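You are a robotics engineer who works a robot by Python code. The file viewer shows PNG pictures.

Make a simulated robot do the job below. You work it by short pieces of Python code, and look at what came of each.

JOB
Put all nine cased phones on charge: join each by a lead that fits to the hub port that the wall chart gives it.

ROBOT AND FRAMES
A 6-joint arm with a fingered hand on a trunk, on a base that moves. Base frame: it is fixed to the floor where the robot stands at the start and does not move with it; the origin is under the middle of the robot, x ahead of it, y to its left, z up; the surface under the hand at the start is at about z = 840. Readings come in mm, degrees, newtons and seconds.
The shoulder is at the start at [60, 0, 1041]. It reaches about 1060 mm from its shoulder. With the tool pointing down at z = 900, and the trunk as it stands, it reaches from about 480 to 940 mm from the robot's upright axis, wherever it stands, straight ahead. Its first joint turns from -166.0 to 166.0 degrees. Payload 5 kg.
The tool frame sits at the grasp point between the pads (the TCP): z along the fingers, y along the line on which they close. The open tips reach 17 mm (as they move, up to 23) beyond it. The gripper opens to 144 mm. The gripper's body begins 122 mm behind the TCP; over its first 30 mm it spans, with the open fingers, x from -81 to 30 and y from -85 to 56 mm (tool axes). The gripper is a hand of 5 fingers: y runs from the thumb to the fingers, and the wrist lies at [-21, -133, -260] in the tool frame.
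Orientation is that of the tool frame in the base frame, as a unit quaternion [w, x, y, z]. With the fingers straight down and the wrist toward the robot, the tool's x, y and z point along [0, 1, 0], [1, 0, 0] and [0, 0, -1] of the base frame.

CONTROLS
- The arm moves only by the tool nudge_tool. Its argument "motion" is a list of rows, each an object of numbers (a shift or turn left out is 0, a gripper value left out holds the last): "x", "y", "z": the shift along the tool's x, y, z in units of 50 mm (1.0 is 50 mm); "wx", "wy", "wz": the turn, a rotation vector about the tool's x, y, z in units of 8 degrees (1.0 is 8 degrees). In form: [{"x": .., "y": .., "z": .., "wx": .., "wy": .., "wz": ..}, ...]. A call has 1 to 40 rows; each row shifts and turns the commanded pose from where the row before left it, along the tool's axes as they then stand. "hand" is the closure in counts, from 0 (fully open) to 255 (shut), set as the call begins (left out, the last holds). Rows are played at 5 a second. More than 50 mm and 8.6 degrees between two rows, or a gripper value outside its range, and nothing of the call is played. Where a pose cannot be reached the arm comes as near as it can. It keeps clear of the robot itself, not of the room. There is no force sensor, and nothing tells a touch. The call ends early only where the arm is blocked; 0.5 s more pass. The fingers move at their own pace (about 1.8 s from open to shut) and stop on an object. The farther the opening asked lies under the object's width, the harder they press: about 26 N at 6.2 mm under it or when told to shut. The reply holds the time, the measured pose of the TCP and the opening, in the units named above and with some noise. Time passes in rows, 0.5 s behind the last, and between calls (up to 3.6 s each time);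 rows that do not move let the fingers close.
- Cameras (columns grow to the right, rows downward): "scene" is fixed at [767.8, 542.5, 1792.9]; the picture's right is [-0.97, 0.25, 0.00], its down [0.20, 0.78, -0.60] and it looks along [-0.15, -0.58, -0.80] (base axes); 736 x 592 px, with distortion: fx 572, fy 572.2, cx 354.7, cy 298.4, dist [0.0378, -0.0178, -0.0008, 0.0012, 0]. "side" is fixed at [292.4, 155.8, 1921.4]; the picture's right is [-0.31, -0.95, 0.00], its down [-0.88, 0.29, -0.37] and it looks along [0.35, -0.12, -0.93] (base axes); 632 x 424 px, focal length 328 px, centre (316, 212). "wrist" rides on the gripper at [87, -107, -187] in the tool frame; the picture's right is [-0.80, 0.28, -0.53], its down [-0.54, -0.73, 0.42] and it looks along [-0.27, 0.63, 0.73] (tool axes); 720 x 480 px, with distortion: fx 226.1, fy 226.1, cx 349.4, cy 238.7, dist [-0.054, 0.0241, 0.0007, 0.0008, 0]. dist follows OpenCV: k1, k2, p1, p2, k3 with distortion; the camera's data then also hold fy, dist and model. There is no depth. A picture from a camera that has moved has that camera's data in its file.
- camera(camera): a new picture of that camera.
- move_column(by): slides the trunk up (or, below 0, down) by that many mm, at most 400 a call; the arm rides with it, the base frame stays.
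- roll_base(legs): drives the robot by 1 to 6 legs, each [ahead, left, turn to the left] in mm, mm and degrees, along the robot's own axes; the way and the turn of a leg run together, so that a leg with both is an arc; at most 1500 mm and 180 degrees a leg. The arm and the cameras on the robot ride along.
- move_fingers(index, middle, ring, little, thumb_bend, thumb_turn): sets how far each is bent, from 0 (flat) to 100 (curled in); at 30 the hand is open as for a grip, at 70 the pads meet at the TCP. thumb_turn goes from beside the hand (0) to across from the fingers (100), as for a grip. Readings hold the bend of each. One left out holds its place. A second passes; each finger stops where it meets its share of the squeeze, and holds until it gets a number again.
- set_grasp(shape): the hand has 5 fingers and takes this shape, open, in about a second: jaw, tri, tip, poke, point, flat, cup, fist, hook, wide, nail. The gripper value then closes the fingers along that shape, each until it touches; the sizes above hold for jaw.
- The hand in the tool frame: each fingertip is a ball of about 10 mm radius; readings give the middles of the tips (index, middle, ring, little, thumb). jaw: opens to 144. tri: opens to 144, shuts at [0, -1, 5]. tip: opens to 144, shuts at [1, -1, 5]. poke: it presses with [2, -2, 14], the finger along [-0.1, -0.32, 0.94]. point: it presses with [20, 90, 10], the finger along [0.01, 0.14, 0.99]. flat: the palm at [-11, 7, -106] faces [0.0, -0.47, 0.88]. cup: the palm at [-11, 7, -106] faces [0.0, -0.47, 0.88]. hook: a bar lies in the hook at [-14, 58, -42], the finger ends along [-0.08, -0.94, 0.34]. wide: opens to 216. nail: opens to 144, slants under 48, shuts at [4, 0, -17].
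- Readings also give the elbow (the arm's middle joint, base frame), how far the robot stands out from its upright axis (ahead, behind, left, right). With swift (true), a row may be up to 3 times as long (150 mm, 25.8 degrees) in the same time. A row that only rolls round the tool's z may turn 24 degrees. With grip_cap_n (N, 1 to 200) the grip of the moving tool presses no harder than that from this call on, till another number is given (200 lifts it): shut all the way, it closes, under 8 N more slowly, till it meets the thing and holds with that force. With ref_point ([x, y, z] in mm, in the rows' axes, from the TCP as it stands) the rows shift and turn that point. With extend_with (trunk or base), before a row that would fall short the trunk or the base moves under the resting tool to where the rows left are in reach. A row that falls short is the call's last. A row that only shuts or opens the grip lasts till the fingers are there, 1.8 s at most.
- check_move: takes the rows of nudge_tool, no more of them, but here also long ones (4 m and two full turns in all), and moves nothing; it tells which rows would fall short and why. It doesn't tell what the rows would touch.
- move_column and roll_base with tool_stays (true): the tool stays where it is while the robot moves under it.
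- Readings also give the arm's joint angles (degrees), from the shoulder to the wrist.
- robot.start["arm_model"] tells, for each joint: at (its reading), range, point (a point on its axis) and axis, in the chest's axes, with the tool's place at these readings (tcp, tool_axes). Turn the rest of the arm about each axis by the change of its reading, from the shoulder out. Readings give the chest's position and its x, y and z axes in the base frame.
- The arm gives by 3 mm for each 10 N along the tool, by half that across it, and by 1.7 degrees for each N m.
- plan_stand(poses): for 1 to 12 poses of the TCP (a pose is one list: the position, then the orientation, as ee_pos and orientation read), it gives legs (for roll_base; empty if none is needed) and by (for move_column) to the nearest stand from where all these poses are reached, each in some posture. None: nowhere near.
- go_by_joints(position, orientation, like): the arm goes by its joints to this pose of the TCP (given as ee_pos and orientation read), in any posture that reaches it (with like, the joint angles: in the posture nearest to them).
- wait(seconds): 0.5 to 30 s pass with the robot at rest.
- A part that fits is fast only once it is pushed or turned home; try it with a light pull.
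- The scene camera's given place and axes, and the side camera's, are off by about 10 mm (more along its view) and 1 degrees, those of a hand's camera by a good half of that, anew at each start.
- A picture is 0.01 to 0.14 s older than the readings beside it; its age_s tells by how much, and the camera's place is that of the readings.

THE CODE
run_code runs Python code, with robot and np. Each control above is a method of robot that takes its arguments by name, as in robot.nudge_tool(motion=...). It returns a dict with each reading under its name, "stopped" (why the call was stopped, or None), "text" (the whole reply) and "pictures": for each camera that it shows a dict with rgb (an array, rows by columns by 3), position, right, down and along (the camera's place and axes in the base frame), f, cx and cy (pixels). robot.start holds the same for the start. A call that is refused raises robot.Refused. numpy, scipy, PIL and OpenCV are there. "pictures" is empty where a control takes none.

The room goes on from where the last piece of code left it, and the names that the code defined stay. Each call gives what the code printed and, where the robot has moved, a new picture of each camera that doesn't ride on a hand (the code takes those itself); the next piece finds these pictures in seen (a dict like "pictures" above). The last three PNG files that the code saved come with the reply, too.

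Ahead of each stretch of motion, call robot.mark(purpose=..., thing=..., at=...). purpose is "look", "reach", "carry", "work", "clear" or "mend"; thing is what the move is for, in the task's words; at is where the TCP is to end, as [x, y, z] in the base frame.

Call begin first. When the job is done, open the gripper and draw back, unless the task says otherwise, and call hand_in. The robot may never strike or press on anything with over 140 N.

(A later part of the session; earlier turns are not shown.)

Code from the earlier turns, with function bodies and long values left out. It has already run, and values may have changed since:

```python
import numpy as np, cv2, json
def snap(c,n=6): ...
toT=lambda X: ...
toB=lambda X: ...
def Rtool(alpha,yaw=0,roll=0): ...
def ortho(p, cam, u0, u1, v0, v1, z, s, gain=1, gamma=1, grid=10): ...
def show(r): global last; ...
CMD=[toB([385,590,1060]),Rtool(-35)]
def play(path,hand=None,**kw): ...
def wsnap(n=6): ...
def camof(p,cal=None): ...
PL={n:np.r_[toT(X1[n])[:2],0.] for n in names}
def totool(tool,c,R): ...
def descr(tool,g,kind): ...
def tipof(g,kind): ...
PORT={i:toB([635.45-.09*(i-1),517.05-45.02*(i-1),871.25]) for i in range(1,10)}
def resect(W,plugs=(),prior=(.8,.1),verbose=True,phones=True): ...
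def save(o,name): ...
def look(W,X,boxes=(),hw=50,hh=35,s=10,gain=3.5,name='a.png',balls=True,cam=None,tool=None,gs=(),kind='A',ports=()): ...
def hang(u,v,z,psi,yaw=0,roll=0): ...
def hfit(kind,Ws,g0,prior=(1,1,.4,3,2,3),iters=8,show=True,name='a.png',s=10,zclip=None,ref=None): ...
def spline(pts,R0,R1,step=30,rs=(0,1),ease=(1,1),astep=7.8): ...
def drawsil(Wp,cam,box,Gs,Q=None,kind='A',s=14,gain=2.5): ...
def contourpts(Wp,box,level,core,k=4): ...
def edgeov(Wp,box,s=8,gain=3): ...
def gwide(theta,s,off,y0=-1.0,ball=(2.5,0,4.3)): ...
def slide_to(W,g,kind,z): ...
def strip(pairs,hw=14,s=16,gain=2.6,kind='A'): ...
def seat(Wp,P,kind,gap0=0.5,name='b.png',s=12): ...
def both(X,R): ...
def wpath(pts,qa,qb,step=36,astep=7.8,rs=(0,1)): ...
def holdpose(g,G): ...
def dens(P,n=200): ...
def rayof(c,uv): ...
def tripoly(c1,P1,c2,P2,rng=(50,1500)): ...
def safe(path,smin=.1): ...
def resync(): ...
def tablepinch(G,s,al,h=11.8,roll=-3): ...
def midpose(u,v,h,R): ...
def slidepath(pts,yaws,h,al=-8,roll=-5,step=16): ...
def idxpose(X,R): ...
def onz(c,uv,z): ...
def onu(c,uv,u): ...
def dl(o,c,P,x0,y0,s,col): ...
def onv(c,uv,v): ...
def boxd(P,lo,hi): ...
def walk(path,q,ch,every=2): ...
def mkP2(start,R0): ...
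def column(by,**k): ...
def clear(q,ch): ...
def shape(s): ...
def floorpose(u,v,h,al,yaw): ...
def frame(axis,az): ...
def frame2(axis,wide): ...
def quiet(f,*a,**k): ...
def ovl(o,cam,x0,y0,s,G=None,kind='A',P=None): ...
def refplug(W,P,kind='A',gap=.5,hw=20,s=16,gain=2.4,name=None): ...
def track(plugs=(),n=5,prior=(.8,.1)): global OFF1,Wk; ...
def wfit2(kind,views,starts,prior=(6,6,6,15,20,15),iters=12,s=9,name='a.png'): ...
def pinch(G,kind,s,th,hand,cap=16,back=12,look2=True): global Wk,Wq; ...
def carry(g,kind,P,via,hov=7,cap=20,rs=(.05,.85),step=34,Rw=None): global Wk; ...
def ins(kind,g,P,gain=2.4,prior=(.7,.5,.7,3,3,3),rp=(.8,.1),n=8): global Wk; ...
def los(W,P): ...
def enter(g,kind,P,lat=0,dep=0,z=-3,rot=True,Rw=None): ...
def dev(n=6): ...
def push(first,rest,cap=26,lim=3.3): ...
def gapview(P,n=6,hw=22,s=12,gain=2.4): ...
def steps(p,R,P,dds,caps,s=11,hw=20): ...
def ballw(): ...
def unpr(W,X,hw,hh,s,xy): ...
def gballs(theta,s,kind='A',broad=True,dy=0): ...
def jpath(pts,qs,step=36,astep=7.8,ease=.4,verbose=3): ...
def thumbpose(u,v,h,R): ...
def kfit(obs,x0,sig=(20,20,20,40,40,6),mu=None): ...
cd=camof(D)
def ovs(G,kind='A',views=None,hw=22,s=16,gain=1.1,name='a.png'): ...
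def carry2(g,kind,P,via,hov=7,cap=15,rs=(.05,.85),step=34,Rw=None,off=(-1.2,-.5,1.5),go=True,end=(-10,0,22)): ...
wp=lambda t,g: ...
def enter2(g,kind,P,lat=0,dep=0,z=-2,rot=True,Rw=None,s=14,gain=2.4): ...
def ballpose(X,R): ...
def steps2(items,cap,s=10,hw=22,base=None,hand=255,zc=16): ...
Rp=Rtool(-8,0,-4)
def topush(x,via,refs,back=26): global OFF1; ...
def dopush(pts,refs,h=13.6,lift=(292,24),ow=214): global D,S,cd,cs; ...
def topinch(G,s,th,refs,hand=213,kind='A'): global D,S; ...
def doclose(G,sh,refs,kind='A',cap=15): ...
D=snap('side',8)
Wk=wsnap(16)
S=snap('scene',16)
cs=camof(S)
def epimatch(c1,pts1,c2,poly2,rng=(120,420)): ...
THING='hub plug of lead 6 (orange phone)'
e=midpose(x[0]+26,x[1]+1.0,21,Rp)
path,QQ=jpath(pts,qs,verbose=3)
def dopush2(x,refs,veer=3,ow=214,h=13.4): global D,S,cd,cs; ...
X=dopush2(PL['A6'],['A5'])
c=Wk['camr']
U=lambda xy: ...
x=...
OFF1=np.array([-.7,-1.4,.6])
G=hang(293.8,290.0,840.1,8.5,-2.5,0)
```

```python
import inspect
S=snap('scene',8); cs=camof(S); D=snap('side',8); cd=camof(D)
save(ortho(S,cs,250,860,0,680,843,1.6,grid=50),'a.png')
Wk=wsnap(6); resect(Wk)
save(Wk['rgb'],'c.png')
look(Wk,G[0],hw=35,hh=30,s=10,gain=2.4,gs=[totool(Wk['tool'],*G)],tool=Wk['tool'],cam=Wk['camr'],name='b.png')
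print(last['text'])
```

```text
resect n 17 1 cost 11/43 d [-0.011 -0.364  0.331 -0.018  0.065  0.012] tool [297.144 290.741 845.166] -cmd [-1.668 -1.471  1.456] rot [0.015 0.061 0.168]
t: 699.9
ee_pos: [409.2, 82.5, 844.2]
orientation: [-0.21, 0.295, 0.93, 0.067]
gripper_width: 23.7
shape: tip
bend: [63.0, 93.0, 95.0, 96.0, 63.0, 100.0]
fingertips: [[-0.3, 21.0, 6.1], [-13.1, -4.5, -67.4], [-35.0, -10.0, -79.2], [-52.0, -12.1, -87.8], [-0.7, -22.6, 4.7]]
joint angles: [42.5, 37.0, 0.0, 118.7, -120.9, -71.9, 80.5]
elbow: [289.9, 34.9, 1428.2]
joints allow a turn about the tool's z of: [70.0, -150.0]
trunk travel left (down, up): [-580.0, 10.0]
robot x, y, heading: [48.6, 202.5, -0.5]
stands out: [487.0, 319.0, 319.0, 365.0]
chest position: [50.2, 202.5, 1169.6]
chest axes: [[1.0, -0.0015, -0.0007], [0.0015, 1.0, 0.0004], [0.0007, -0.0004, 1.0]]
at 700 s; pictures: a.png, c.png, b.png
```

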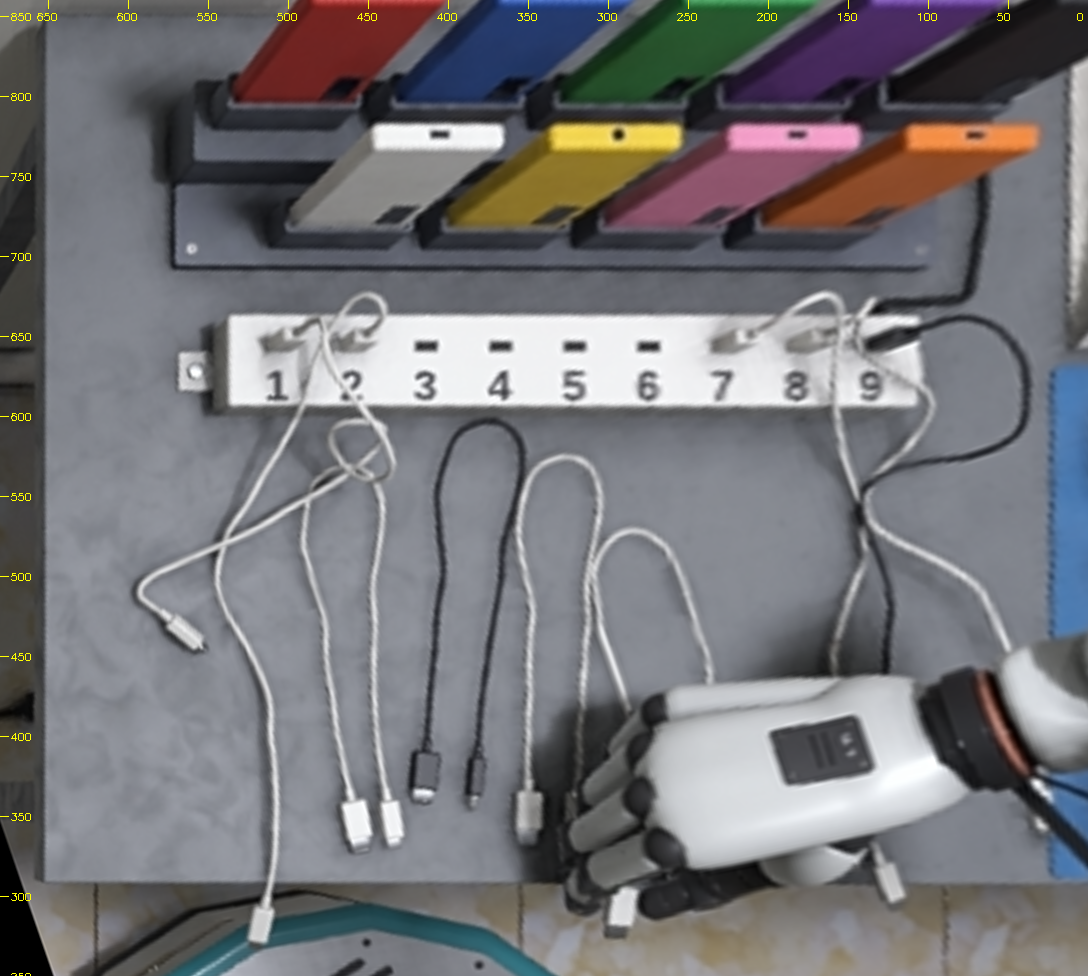

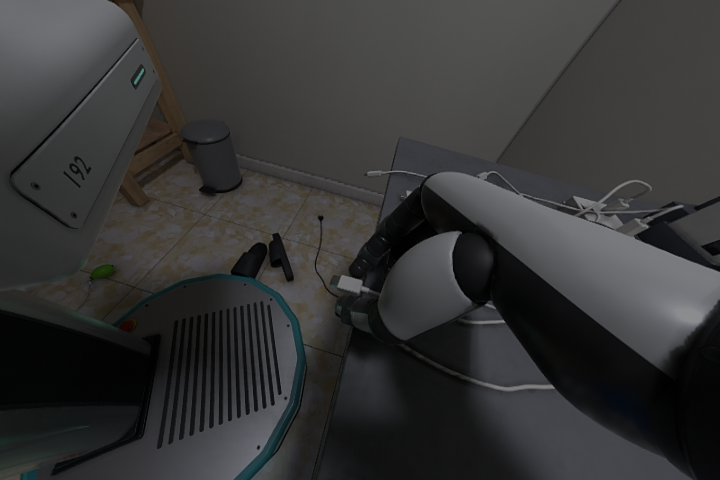

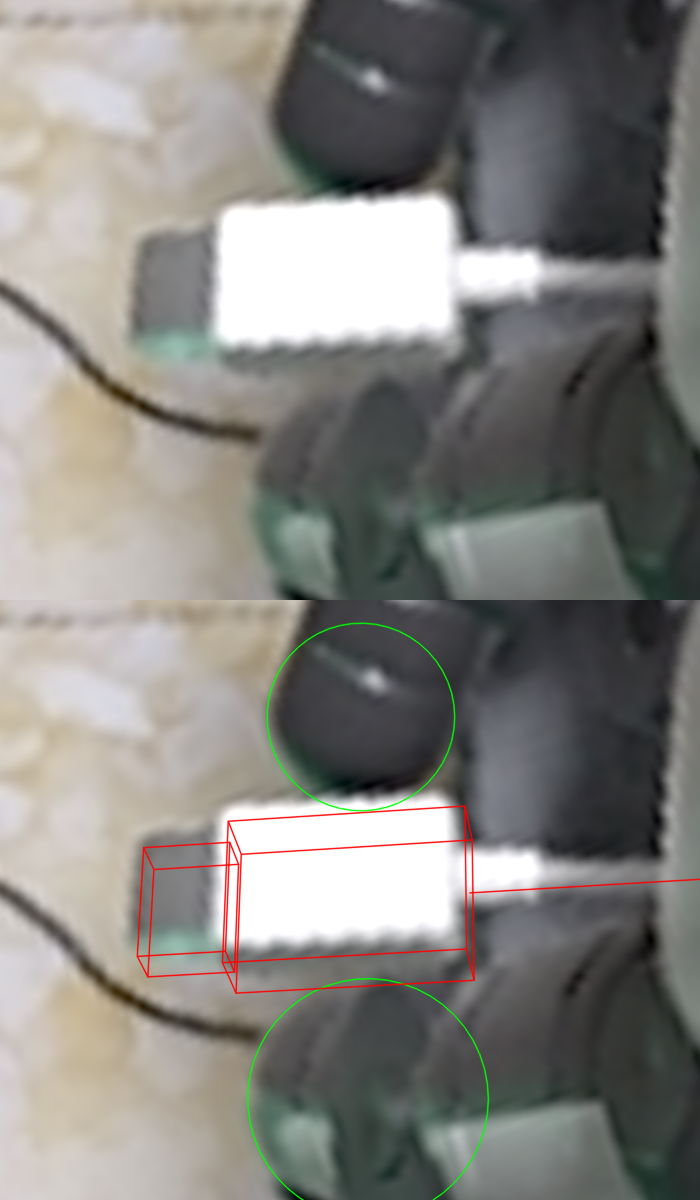

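```python
robot.mark(purpose='reach',thing=THING,at=list(CMD[0]))
gA=doclose(G,[0,0.6,0],[],cap=12)
```

```text
t 701.2 T [298.825 293.86  844.8  ] alpha -25.4 y [0.04  0.999 0.001] w 12.5 stop None q [42.4, 36.9, 0.0, 118.7, -120.8, -71.9, 80.5] chest [50.2, 202.4, 1169.6]
   n 4 cmd [298.812 292.813 843.71 ] meas-cmd [0.014 1.048 1.09 ] rot [ 0.04  -0.04   0.181] tips [1.2, 15.6, 4.9] [1.0, -17.3, 3.5]
resect n 17 0 cost 11/40 d [-0.03   0.086 -0.083 -0.037  0.009  0.11 ] tool [298.44  292.388 845.347] -cmd [-0.372 -0.424  1.637] rot [-0.011  0.068  0.185]
hfit d [ 0.285  0.713  0.098  0.913 -0.448  0.632] cost 1.16 tip [18.867  1.351 18.294] balls [ 1.4 14.1  0.8] [  2.1 -18.8   2.4]
theta 55.479754237937456
   centre [294.234 294.071 840.238] tip [273.6   294.742 836.986] axis [98.7 -3.2 15.6] wide [ 3.  99.9  1.4]
at 701 s; pictures: scene, side, a.png, b.png
```

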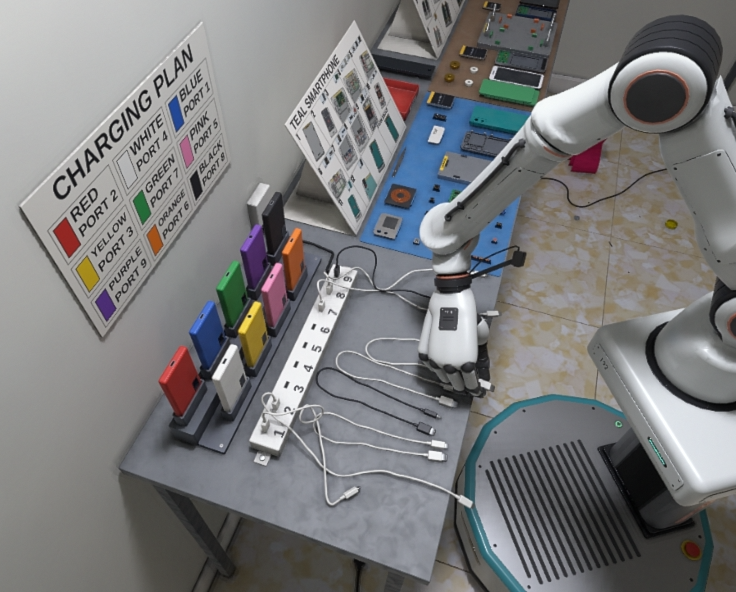

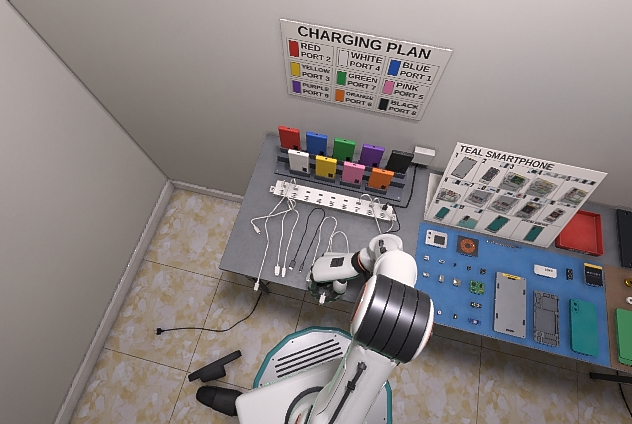

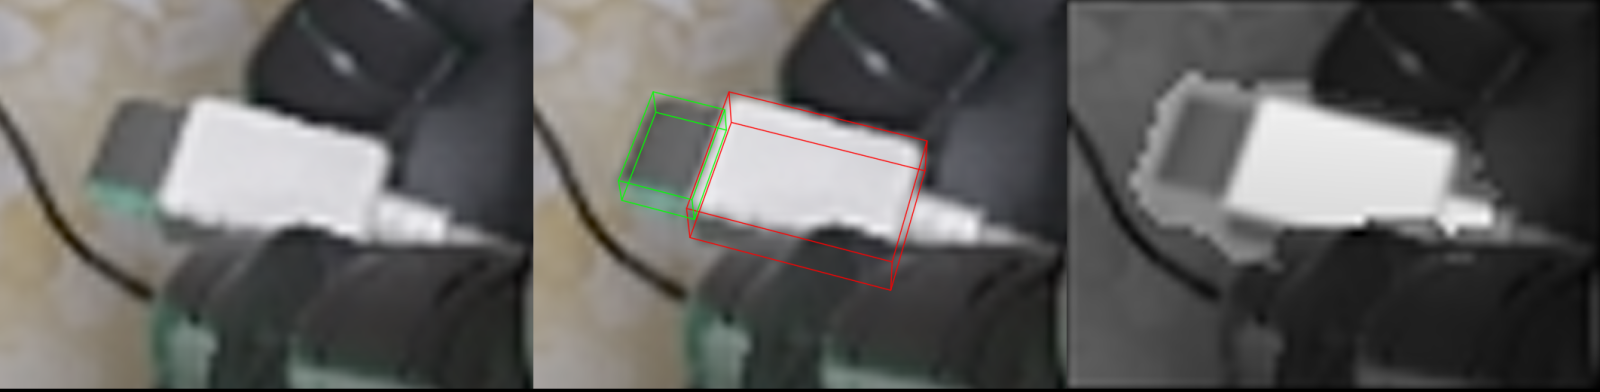

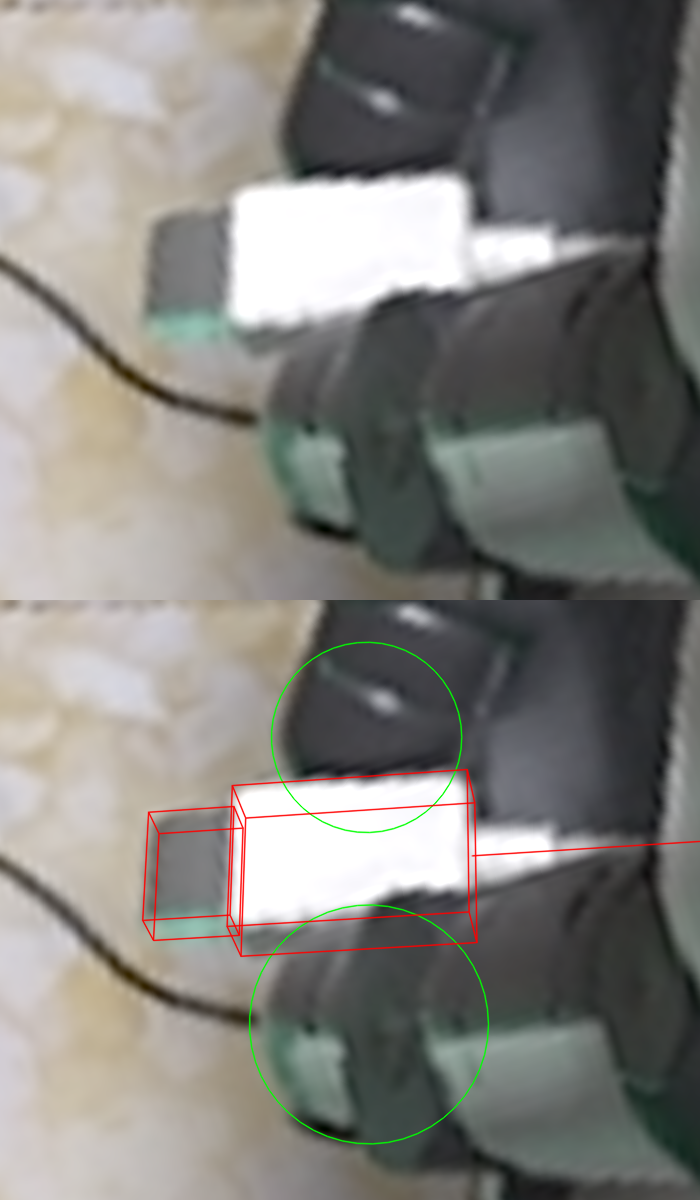

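```python
print(toT(PORT[6]))
path=carry2(gA,'A',PORT[6],[(305,293,885),(450,294,950)],rs=(.12,.9),cap=12,off=(0,-.3,.3),go=False)
```

```text
[635.   291.95 871.25]
   0 [299. 293. 855.] [  43.   35.  119. -121.  -73.   82.] e0.00 s0.43 st2 {'slab': 2}
   2 [305. 293. 884.] [  43.   32.  119. -121.  -77.   86.] e0.00 s0.44 st2 {'slab': 29}
   4 [333. 293. 913.] [  43.   26.  119. -120.  -76.   84.] e0.00 s0.44 st3 {'slab': 57}
   6 [375. 294. 933.] [  42.   21.  121. -118.  -70.   75.] e0.00 s0.42 st5 {'slab': 77, 'cords': 107}
   8 [424. 294. 946.] [  43.   17.  123. -112.  -61.   60.] e0.00 s0.38 st9 {'slab': 90, 'cords': 102}
   10 [476. 294. 953.] [  43.   16.  126. -100.  -52.   36.] e0.00 s0.32 st12 {'slab': 97, 'cords': 94}
   12 [527. 293. 953.] [ 43.  18. 128. -81. -49.   9.] e0.00 s0.28 st14 {'slab': 98, 'hub': 96, 'cords': 79}
   14 [573. 292. 948.] [ 43.  24. 127. -62. -53. -13.] e0.00 s0.29 st10 {'slab': 92, 'hub': 67, 'ph': 113, 'cords': 71}
   16 [609. 291. 935.] [ 43.  31. 123. -51. -58. -25.] e0.00 s0.31 st5 {'slab': 79, 'hub': 49, 'ph': 76, 'cords': 69}
   18 [628. 291. 913.] [ 42.  36. 119. -50. -58. -26.] e0.00 s0.31 st2 {'slab': 58, 'hub': 28, 'ph': 58, 'ph2': 113, 'cords': 69}
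   19 [631. 291. 904.] [ 42.  37. 118. -49. -59. -27.] e0.00 s0.32 st2 {'slab': 48, 'hub': 18, 'ph': 55, 'ph2': 110, 'cords': 69}
  min {'slab': 2, 'leg': 260, 'slip': 828, 'hub': 18, 'ph': 55, 'wall': 210, 'ph2': 110, 'cords': 69, 'base': 543, 'floor': 863}
   rows 20 jstep 14 smin 0.28 [  42.   16.  118. -121.  -77.  -27.] [ 43.  38. 128. -48. -49.  86.] cam z 937
at 701 s; pictures: none, as the robot has not moved
```

```python
P=PORT[6]
gB=carry2(gA,'A',P,[(305,293,885),(450,294,950)],rs=(.12,.9),cap=12,off=(0,-.3,.3))
```

```text
min {'slab': 2, 'leg': 260, 'slip': 828, 'hub': 18, 'ph': 55, 'wall': 210, 'ph2': 110, 'cords': 69, 'base': 543, 'floor': 863}
   rows 20 jstep 14 smin 0.28 [  42.   16.  118. -121.  -77.  -27.] [ 43.  38. 128. -48. -49.  86.] cam z 937
t 705.7 T [630.899 289.713 902.8  ] alpha 55.4 y [0.016 1.    0.007] w 11.9 stop None q [41.8, 37.2, 0.0, 118.5, -48.8, -58.5, -27.0] chest [50.4, 202.3, 1169.6]
   n 21 cmd [630.595 290.768 903.851] meas-cmd [ 0.304 -1.055 -1.051] rot [-0.018  0.07   0.007] tips [0.8, 16.7, 5.5] [1.2, -17.1, 3.7]
resect n 11 3 cost 41/93 d [-0.073 -0.564  1.148  0.132  0.079 -0.017] tool [631.385 290.009 904.591] -cmd [ 0.79  -0.759  0.74 ] rot [-0.022  0.09   0.056]
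hfit d [-1.004 -0.3    0.249  0.159 -1.109  0.209] cost 1.85 tip [19.597  0.97  18.992] balls [ 2.4 15.5 -0.3] [  2.8 -18.3   2.1]
   centre [635.53  291.193 898.578] tip [635.902 291.11  877.682] axis [ -1.8   0.4 100. ] wide [ -0.4 100.   -0.4]
   tip-target [ 0.9  -0.84  6.43]
at 706 s; pictures: scene, side, a.png, b.png
```

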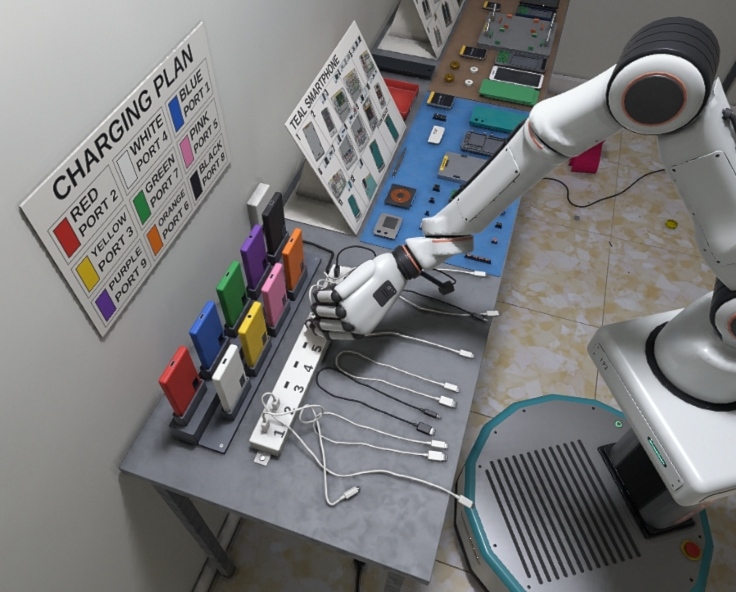

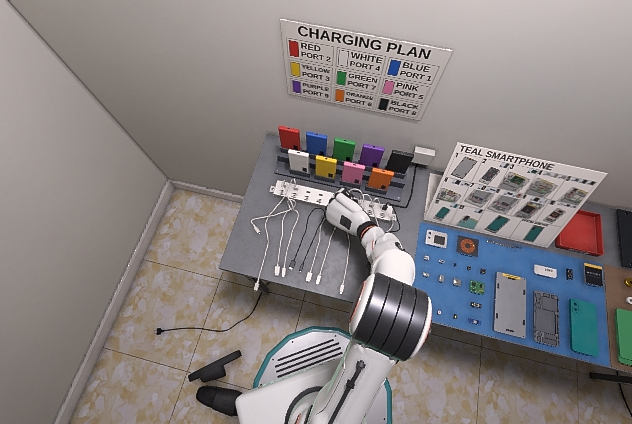

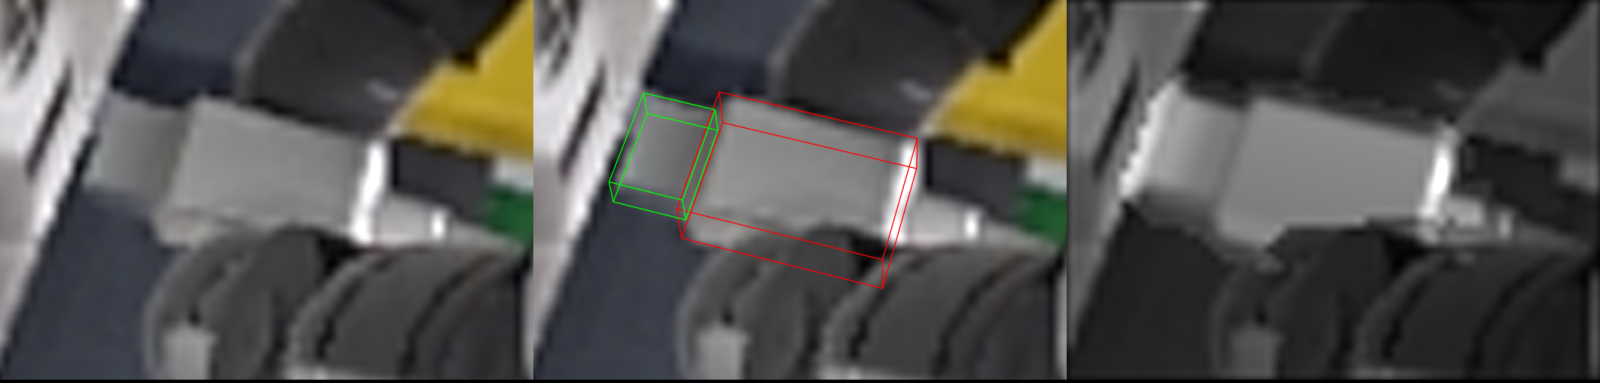

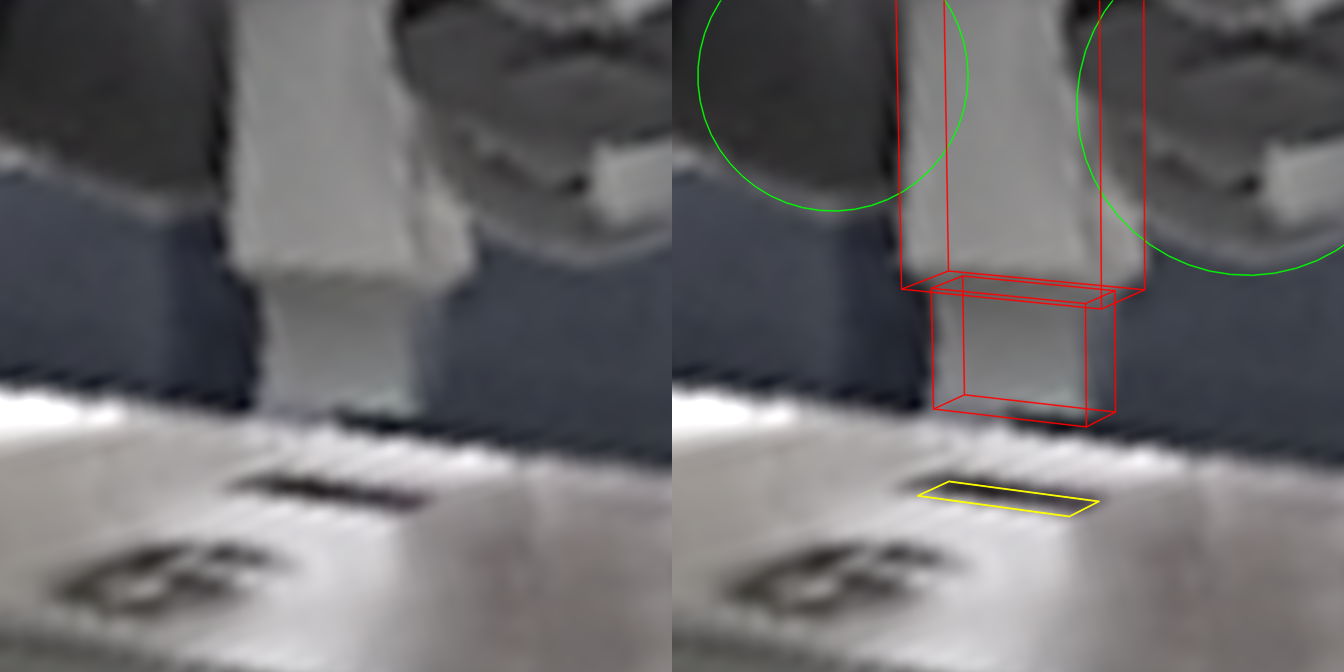

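```python
gB=hfit('A',[Wk],gA,prior=(1.,.5,.4,2,2,1.2),s=12,iters=8,zclip=P[2],show=False); descr(Wk['tool'],gB,'A')
c0=enter2(gB,'A',P,lat=-0.1,dep=-0.6,z=-1.5)
```

```text
hfit d [-1.04  -0.112 -0.019  0.662 -1.091 -0.049] cost 1.90 tip [19.483  1.257 19.226] balls [ 2.4 15.3 -0.1] [  2.9 -18.5   2.5]
   centre [635.798 291.381 898.542] tip [636.163 291.393 877.646] axis [ -1.7  -0.1 100. ] wide [ -1.3 100.    0. ]
   rows 7 jstep 1 smin 0.31 [ 41.  38. 118. -48. -58. -27.] [ 42.  38. 119. -48. -58. -27.] cam z 933
t 707.7 T [628.944 290.711 896.   ] alpha 54.4 y [0.03  0.999 0.01 ] w 11.8 stop None q [41.5, 37.8, 0.0, 118.3, -48.2, -57.8, -26.7] chest [50.4, 202.3, 1169.6]
   n 7 cmd [629.309 291.203 896.035] meas-cmd [-0.365 -0.492 -0.035] rot [ 0.167  0.07  -0.112] tips [0.8, 16.7, 5.5] [1.2, -17.1, 3.7]
lag [-0.7  0.6  1. ] [ 0.2  1.3 -0.4]
at 708 s; pictures: scene, side, a.png
```

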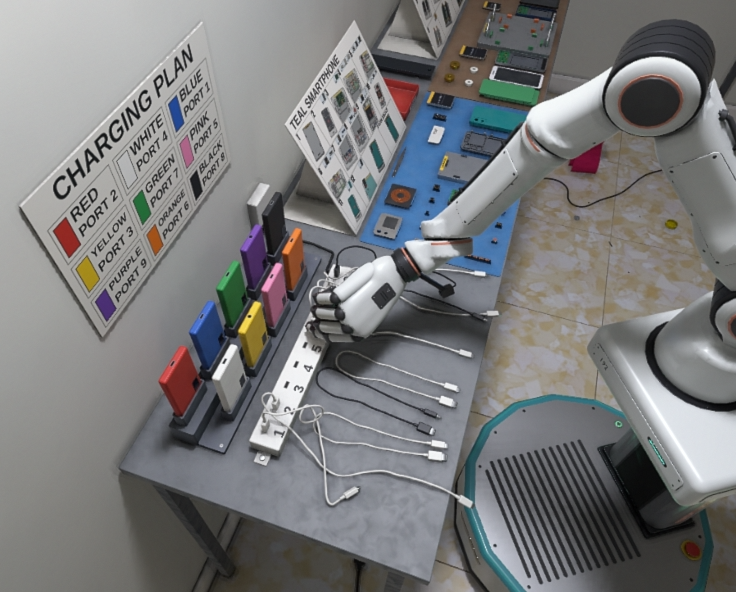

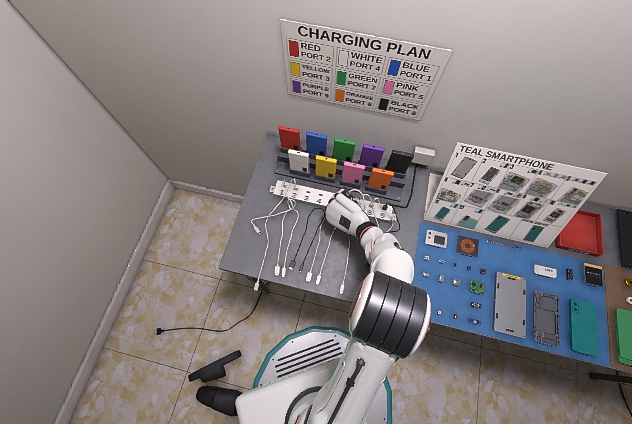

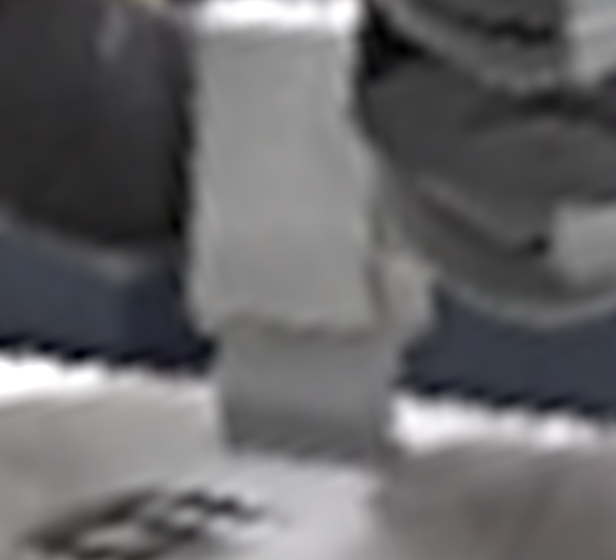

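```python
p0,R0=CMD[0].copy(),CMD[1].copy(); piv=P.copy()
steps2([((0,0,-2.2),(0,0,0))],cap=12,s=12)
```

```text
(0, 0, -2.2) (0, 0, 0) t 708.4 z 896.0 lag [ 1.9 -0.5  2.1] w 14.1 [0.9, 16.3, 4.3] [-0.1, -16.9, 3.8]
at 708 s; pictures: scene, side, a.png
```

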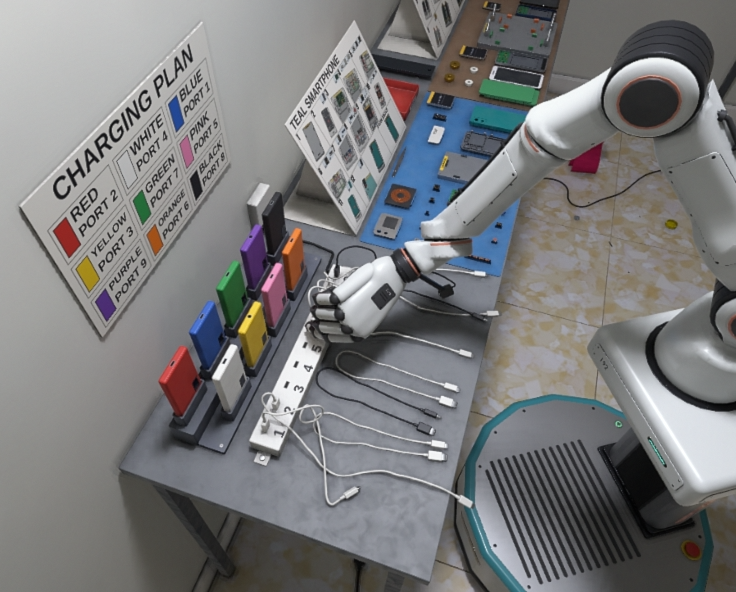

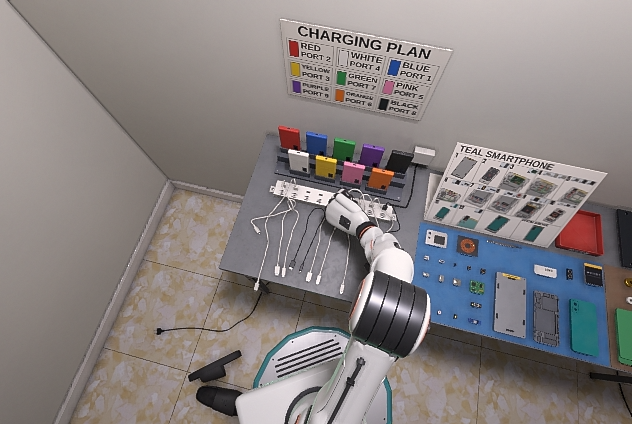

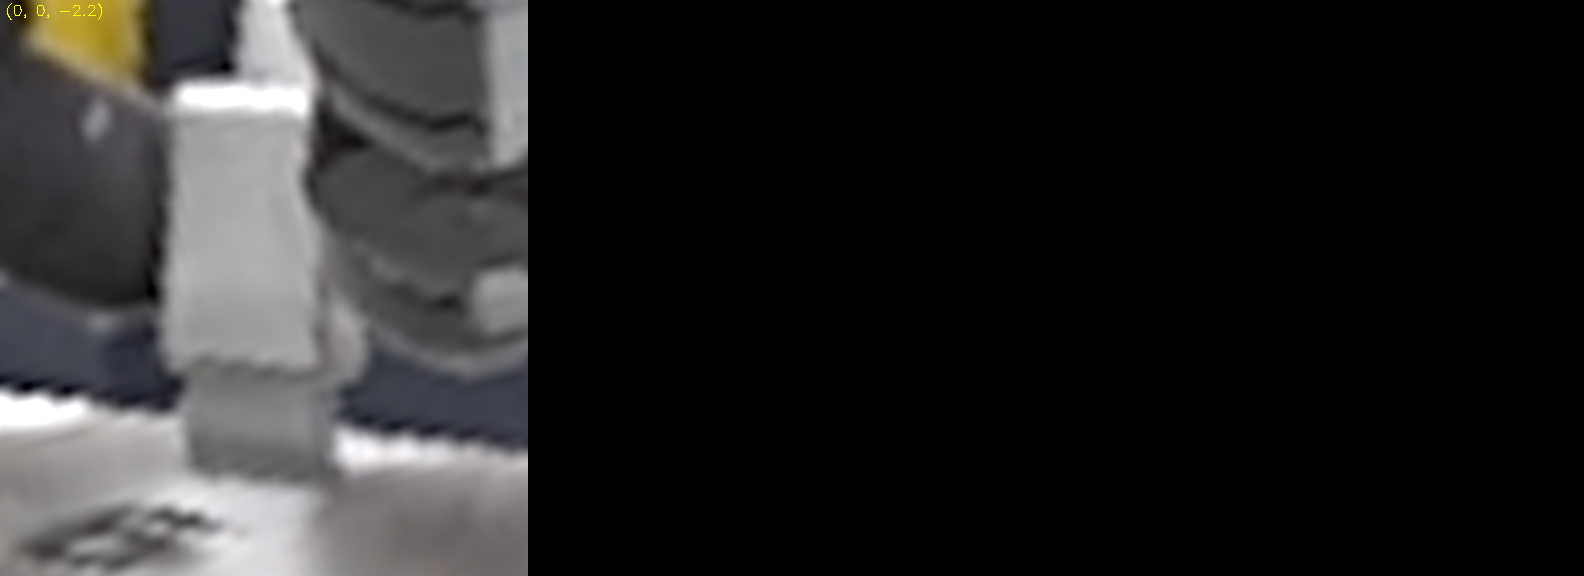

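```python
W0=Wk
W1=wsnap(12); resect(W1)
g1=hfit('A',[W1],gB,prior=(1.,.5,.6,3,4,2),s=12,iters=8,zclip=P[2],show=True); descr(W1['tool'],g1,'A')
print(toT(W1['tool'][0]+W1['tool'][1]@tipof(g1,'A')-P))
a=look(W0,P+[0,0,5],hw=30,hh=14,s=20,gain=2.4,gs=[gB],tool=W0['tool'],cam=W0['camr'],ports=[P],name=None,balls=False)
b=look(W1,P+[0,0,5],hw=30,hh=14,s=20,gain=2.4,gs=[g1],tool=W1['tool'],cam=W1['camr'],ports=[P],name=None,balls=False)
save(a,'b.png'); save(b,'c.png')
print(los(W1,P), toT(W1['camr'].pos-P))
```

```text
resect n 11 3 cost 40/96 d [ 0.034 -0.394 -0.266  0.062  0.052  0.103] tool [631.239 290.68  895.992] -cmd [ 1.93  -0.523  2.156] rot [ 0.271  0.016 -0.007]
hfit d [ 1.475  0.036 -0.004 -0.302  2.297 -0.066] cost 1.76 tip [18.757  1.306 17.678] balls [ 1.5 14.9  1. ] [  2.4 -18.3   1.6]
   centre [635.574 292.048 891.354] tip [634.763 292.182 870.47 ] axis [ 3.9 -0.6 99.9] wide [  0.6 100.    0.6]
[-0.237  0.232 -0.78 ]
(array([0.891, 0.454, 0.   ]), array([ 0.454, -0.891,  0.   ])) [-211.14  -107.635   57.011]
at 708 s; pictures: a.png, b.png, c.png
```

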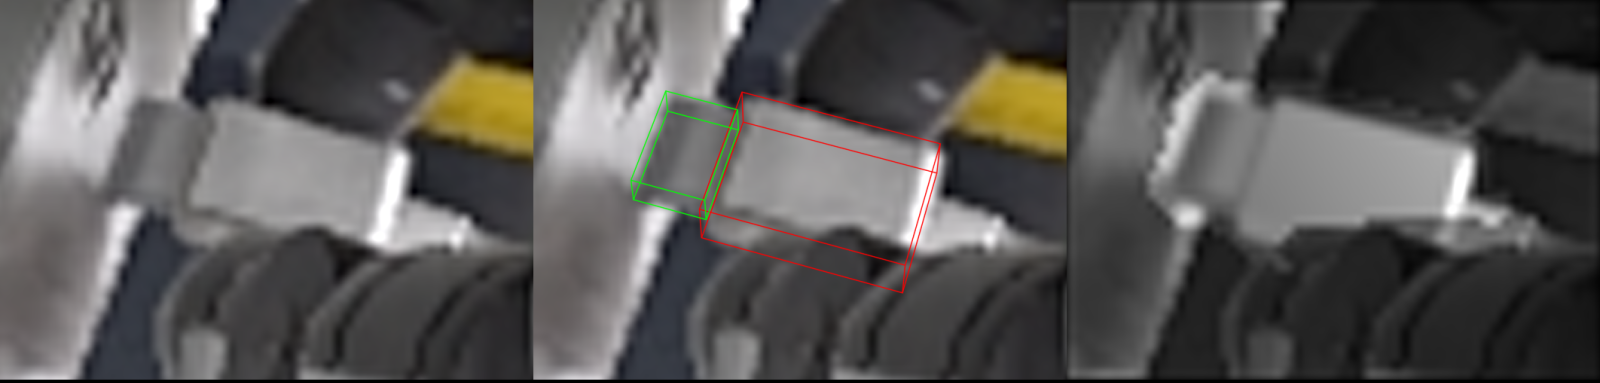

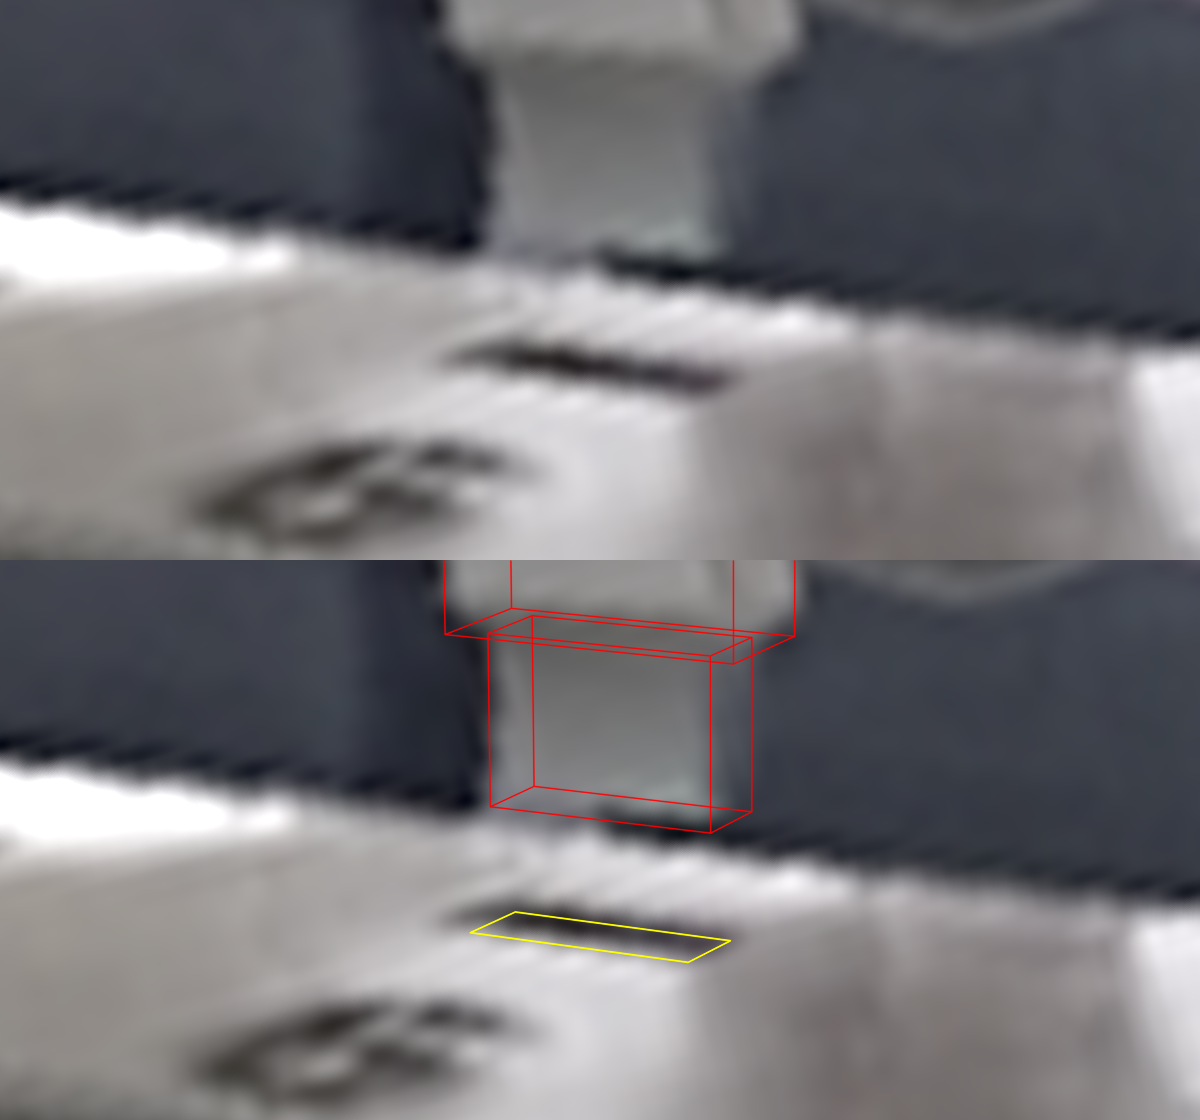

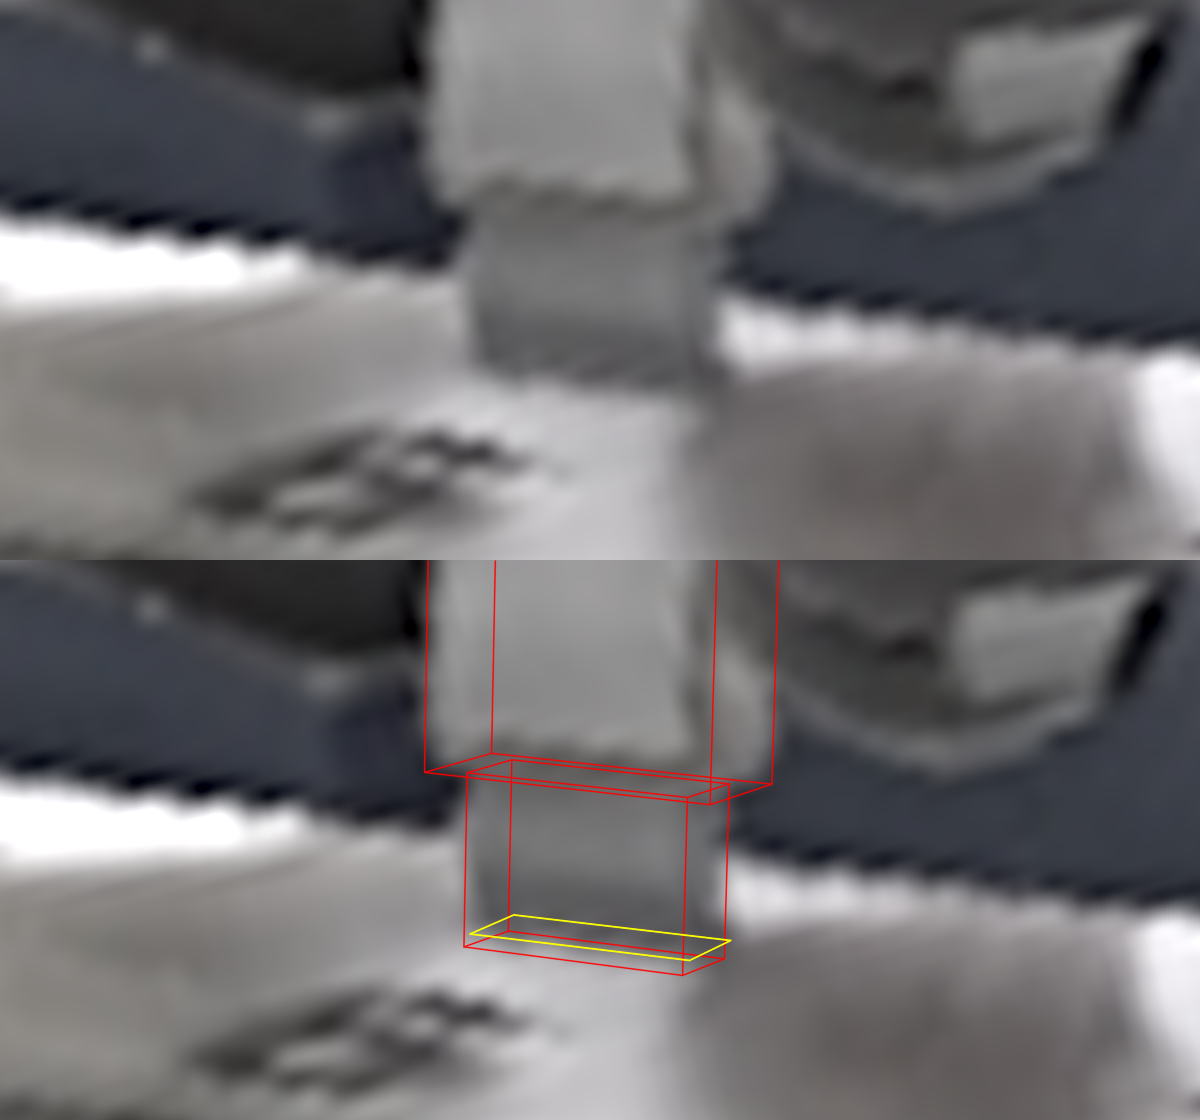

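```python
steps2([((0.6,0.3,-3.8),(0,0,0))],cap=12,s=12)
```

```text
(0.6, 0.3, -3.8) (0, 0, 0) t 708.8 z 895.6 lag [ 1.5 -0.6  3.3] w 13.3 [1.1, 15.0, 4.9] [-0.2, -15.8, 3.6]
at 709 s; pictures: scene, side, a.png
```

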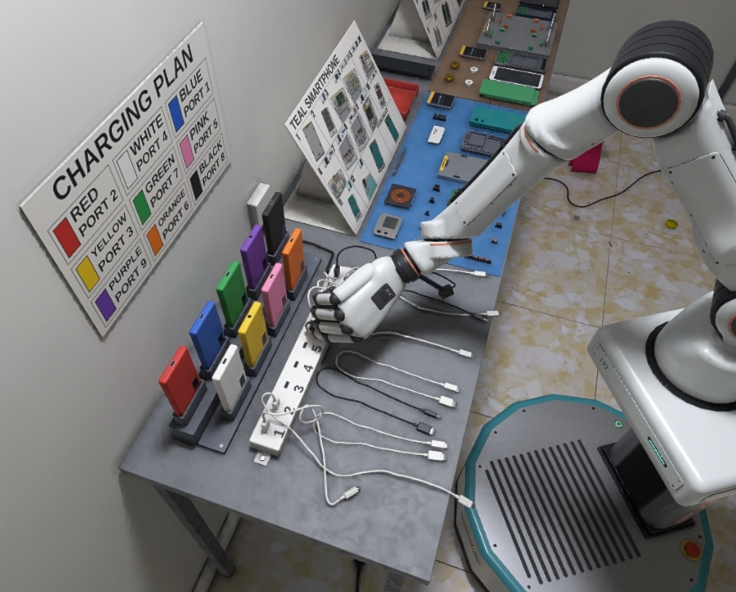

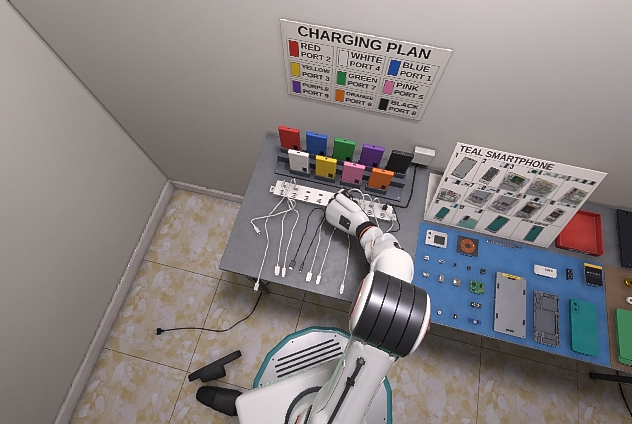

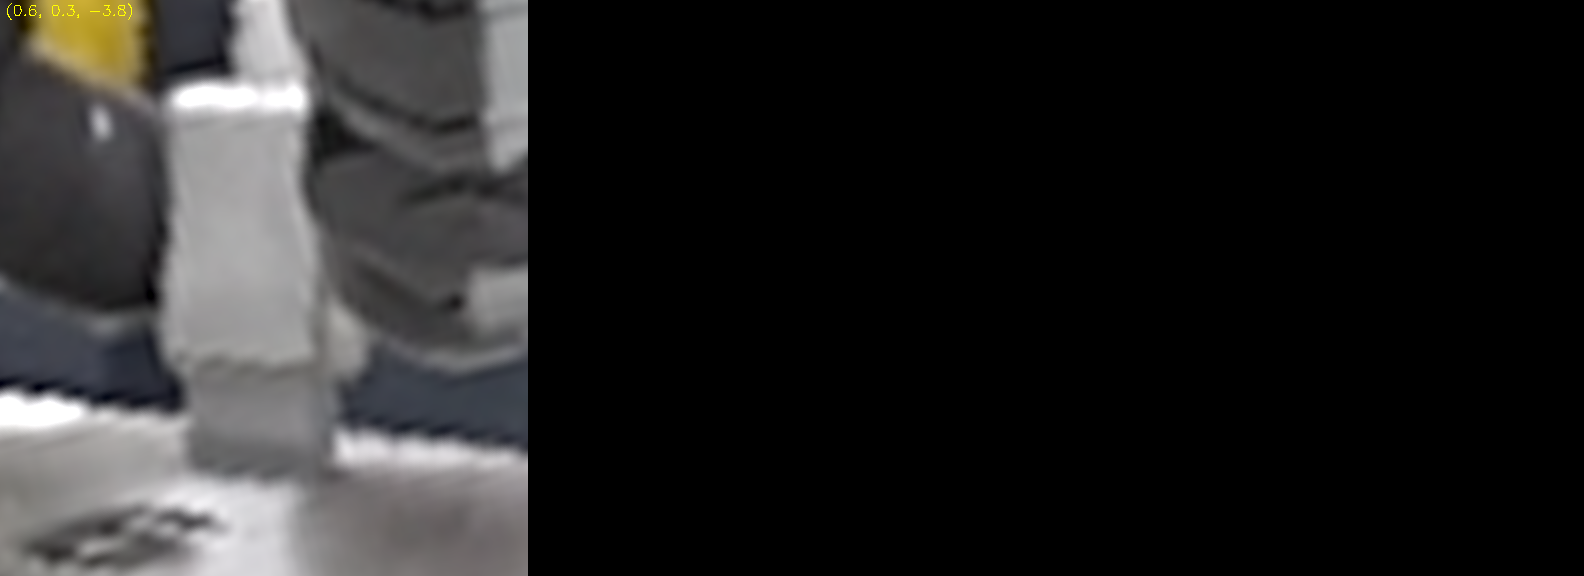

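```python
robot.mark(purpose='work',thing=THING,at=list(p0+[0,0,-4]))
steps2([((0.3,0.15,1.6),(0,0,0)),((1.0,0.45,1.0),(0,0,0)),((1.0,0.45,-2.0),(0,0,0))],cap=12,s=12)
```

```text
(0.3, 0.15, 1.6) (0, 0, 0) t 709.6 z 898.4 lag [ 1.3 -0.6  0.8] w 14.6 [1.3, 15.7, 5.6] [0.2, -16.5, 3.6]
(1.0, 0.45, 1.0) (0, 0, 0) t 710.2 z 898.1 lag [ 1.6 -0.8  1.1] w 14.8 [1.3, 15.7, 5.6] [0.2, -16.5, 3.6]
(1.0, 0.45, -2.0) (0, 0, 0) t 710.9 z 896.1 lag [ 1.3 -0.6  2.1] w 14.8 [1.3, 15.7, 5.6] [-0.3, -17.4, 4.1]
at 711 s; pictures: scene, side, a.png
```

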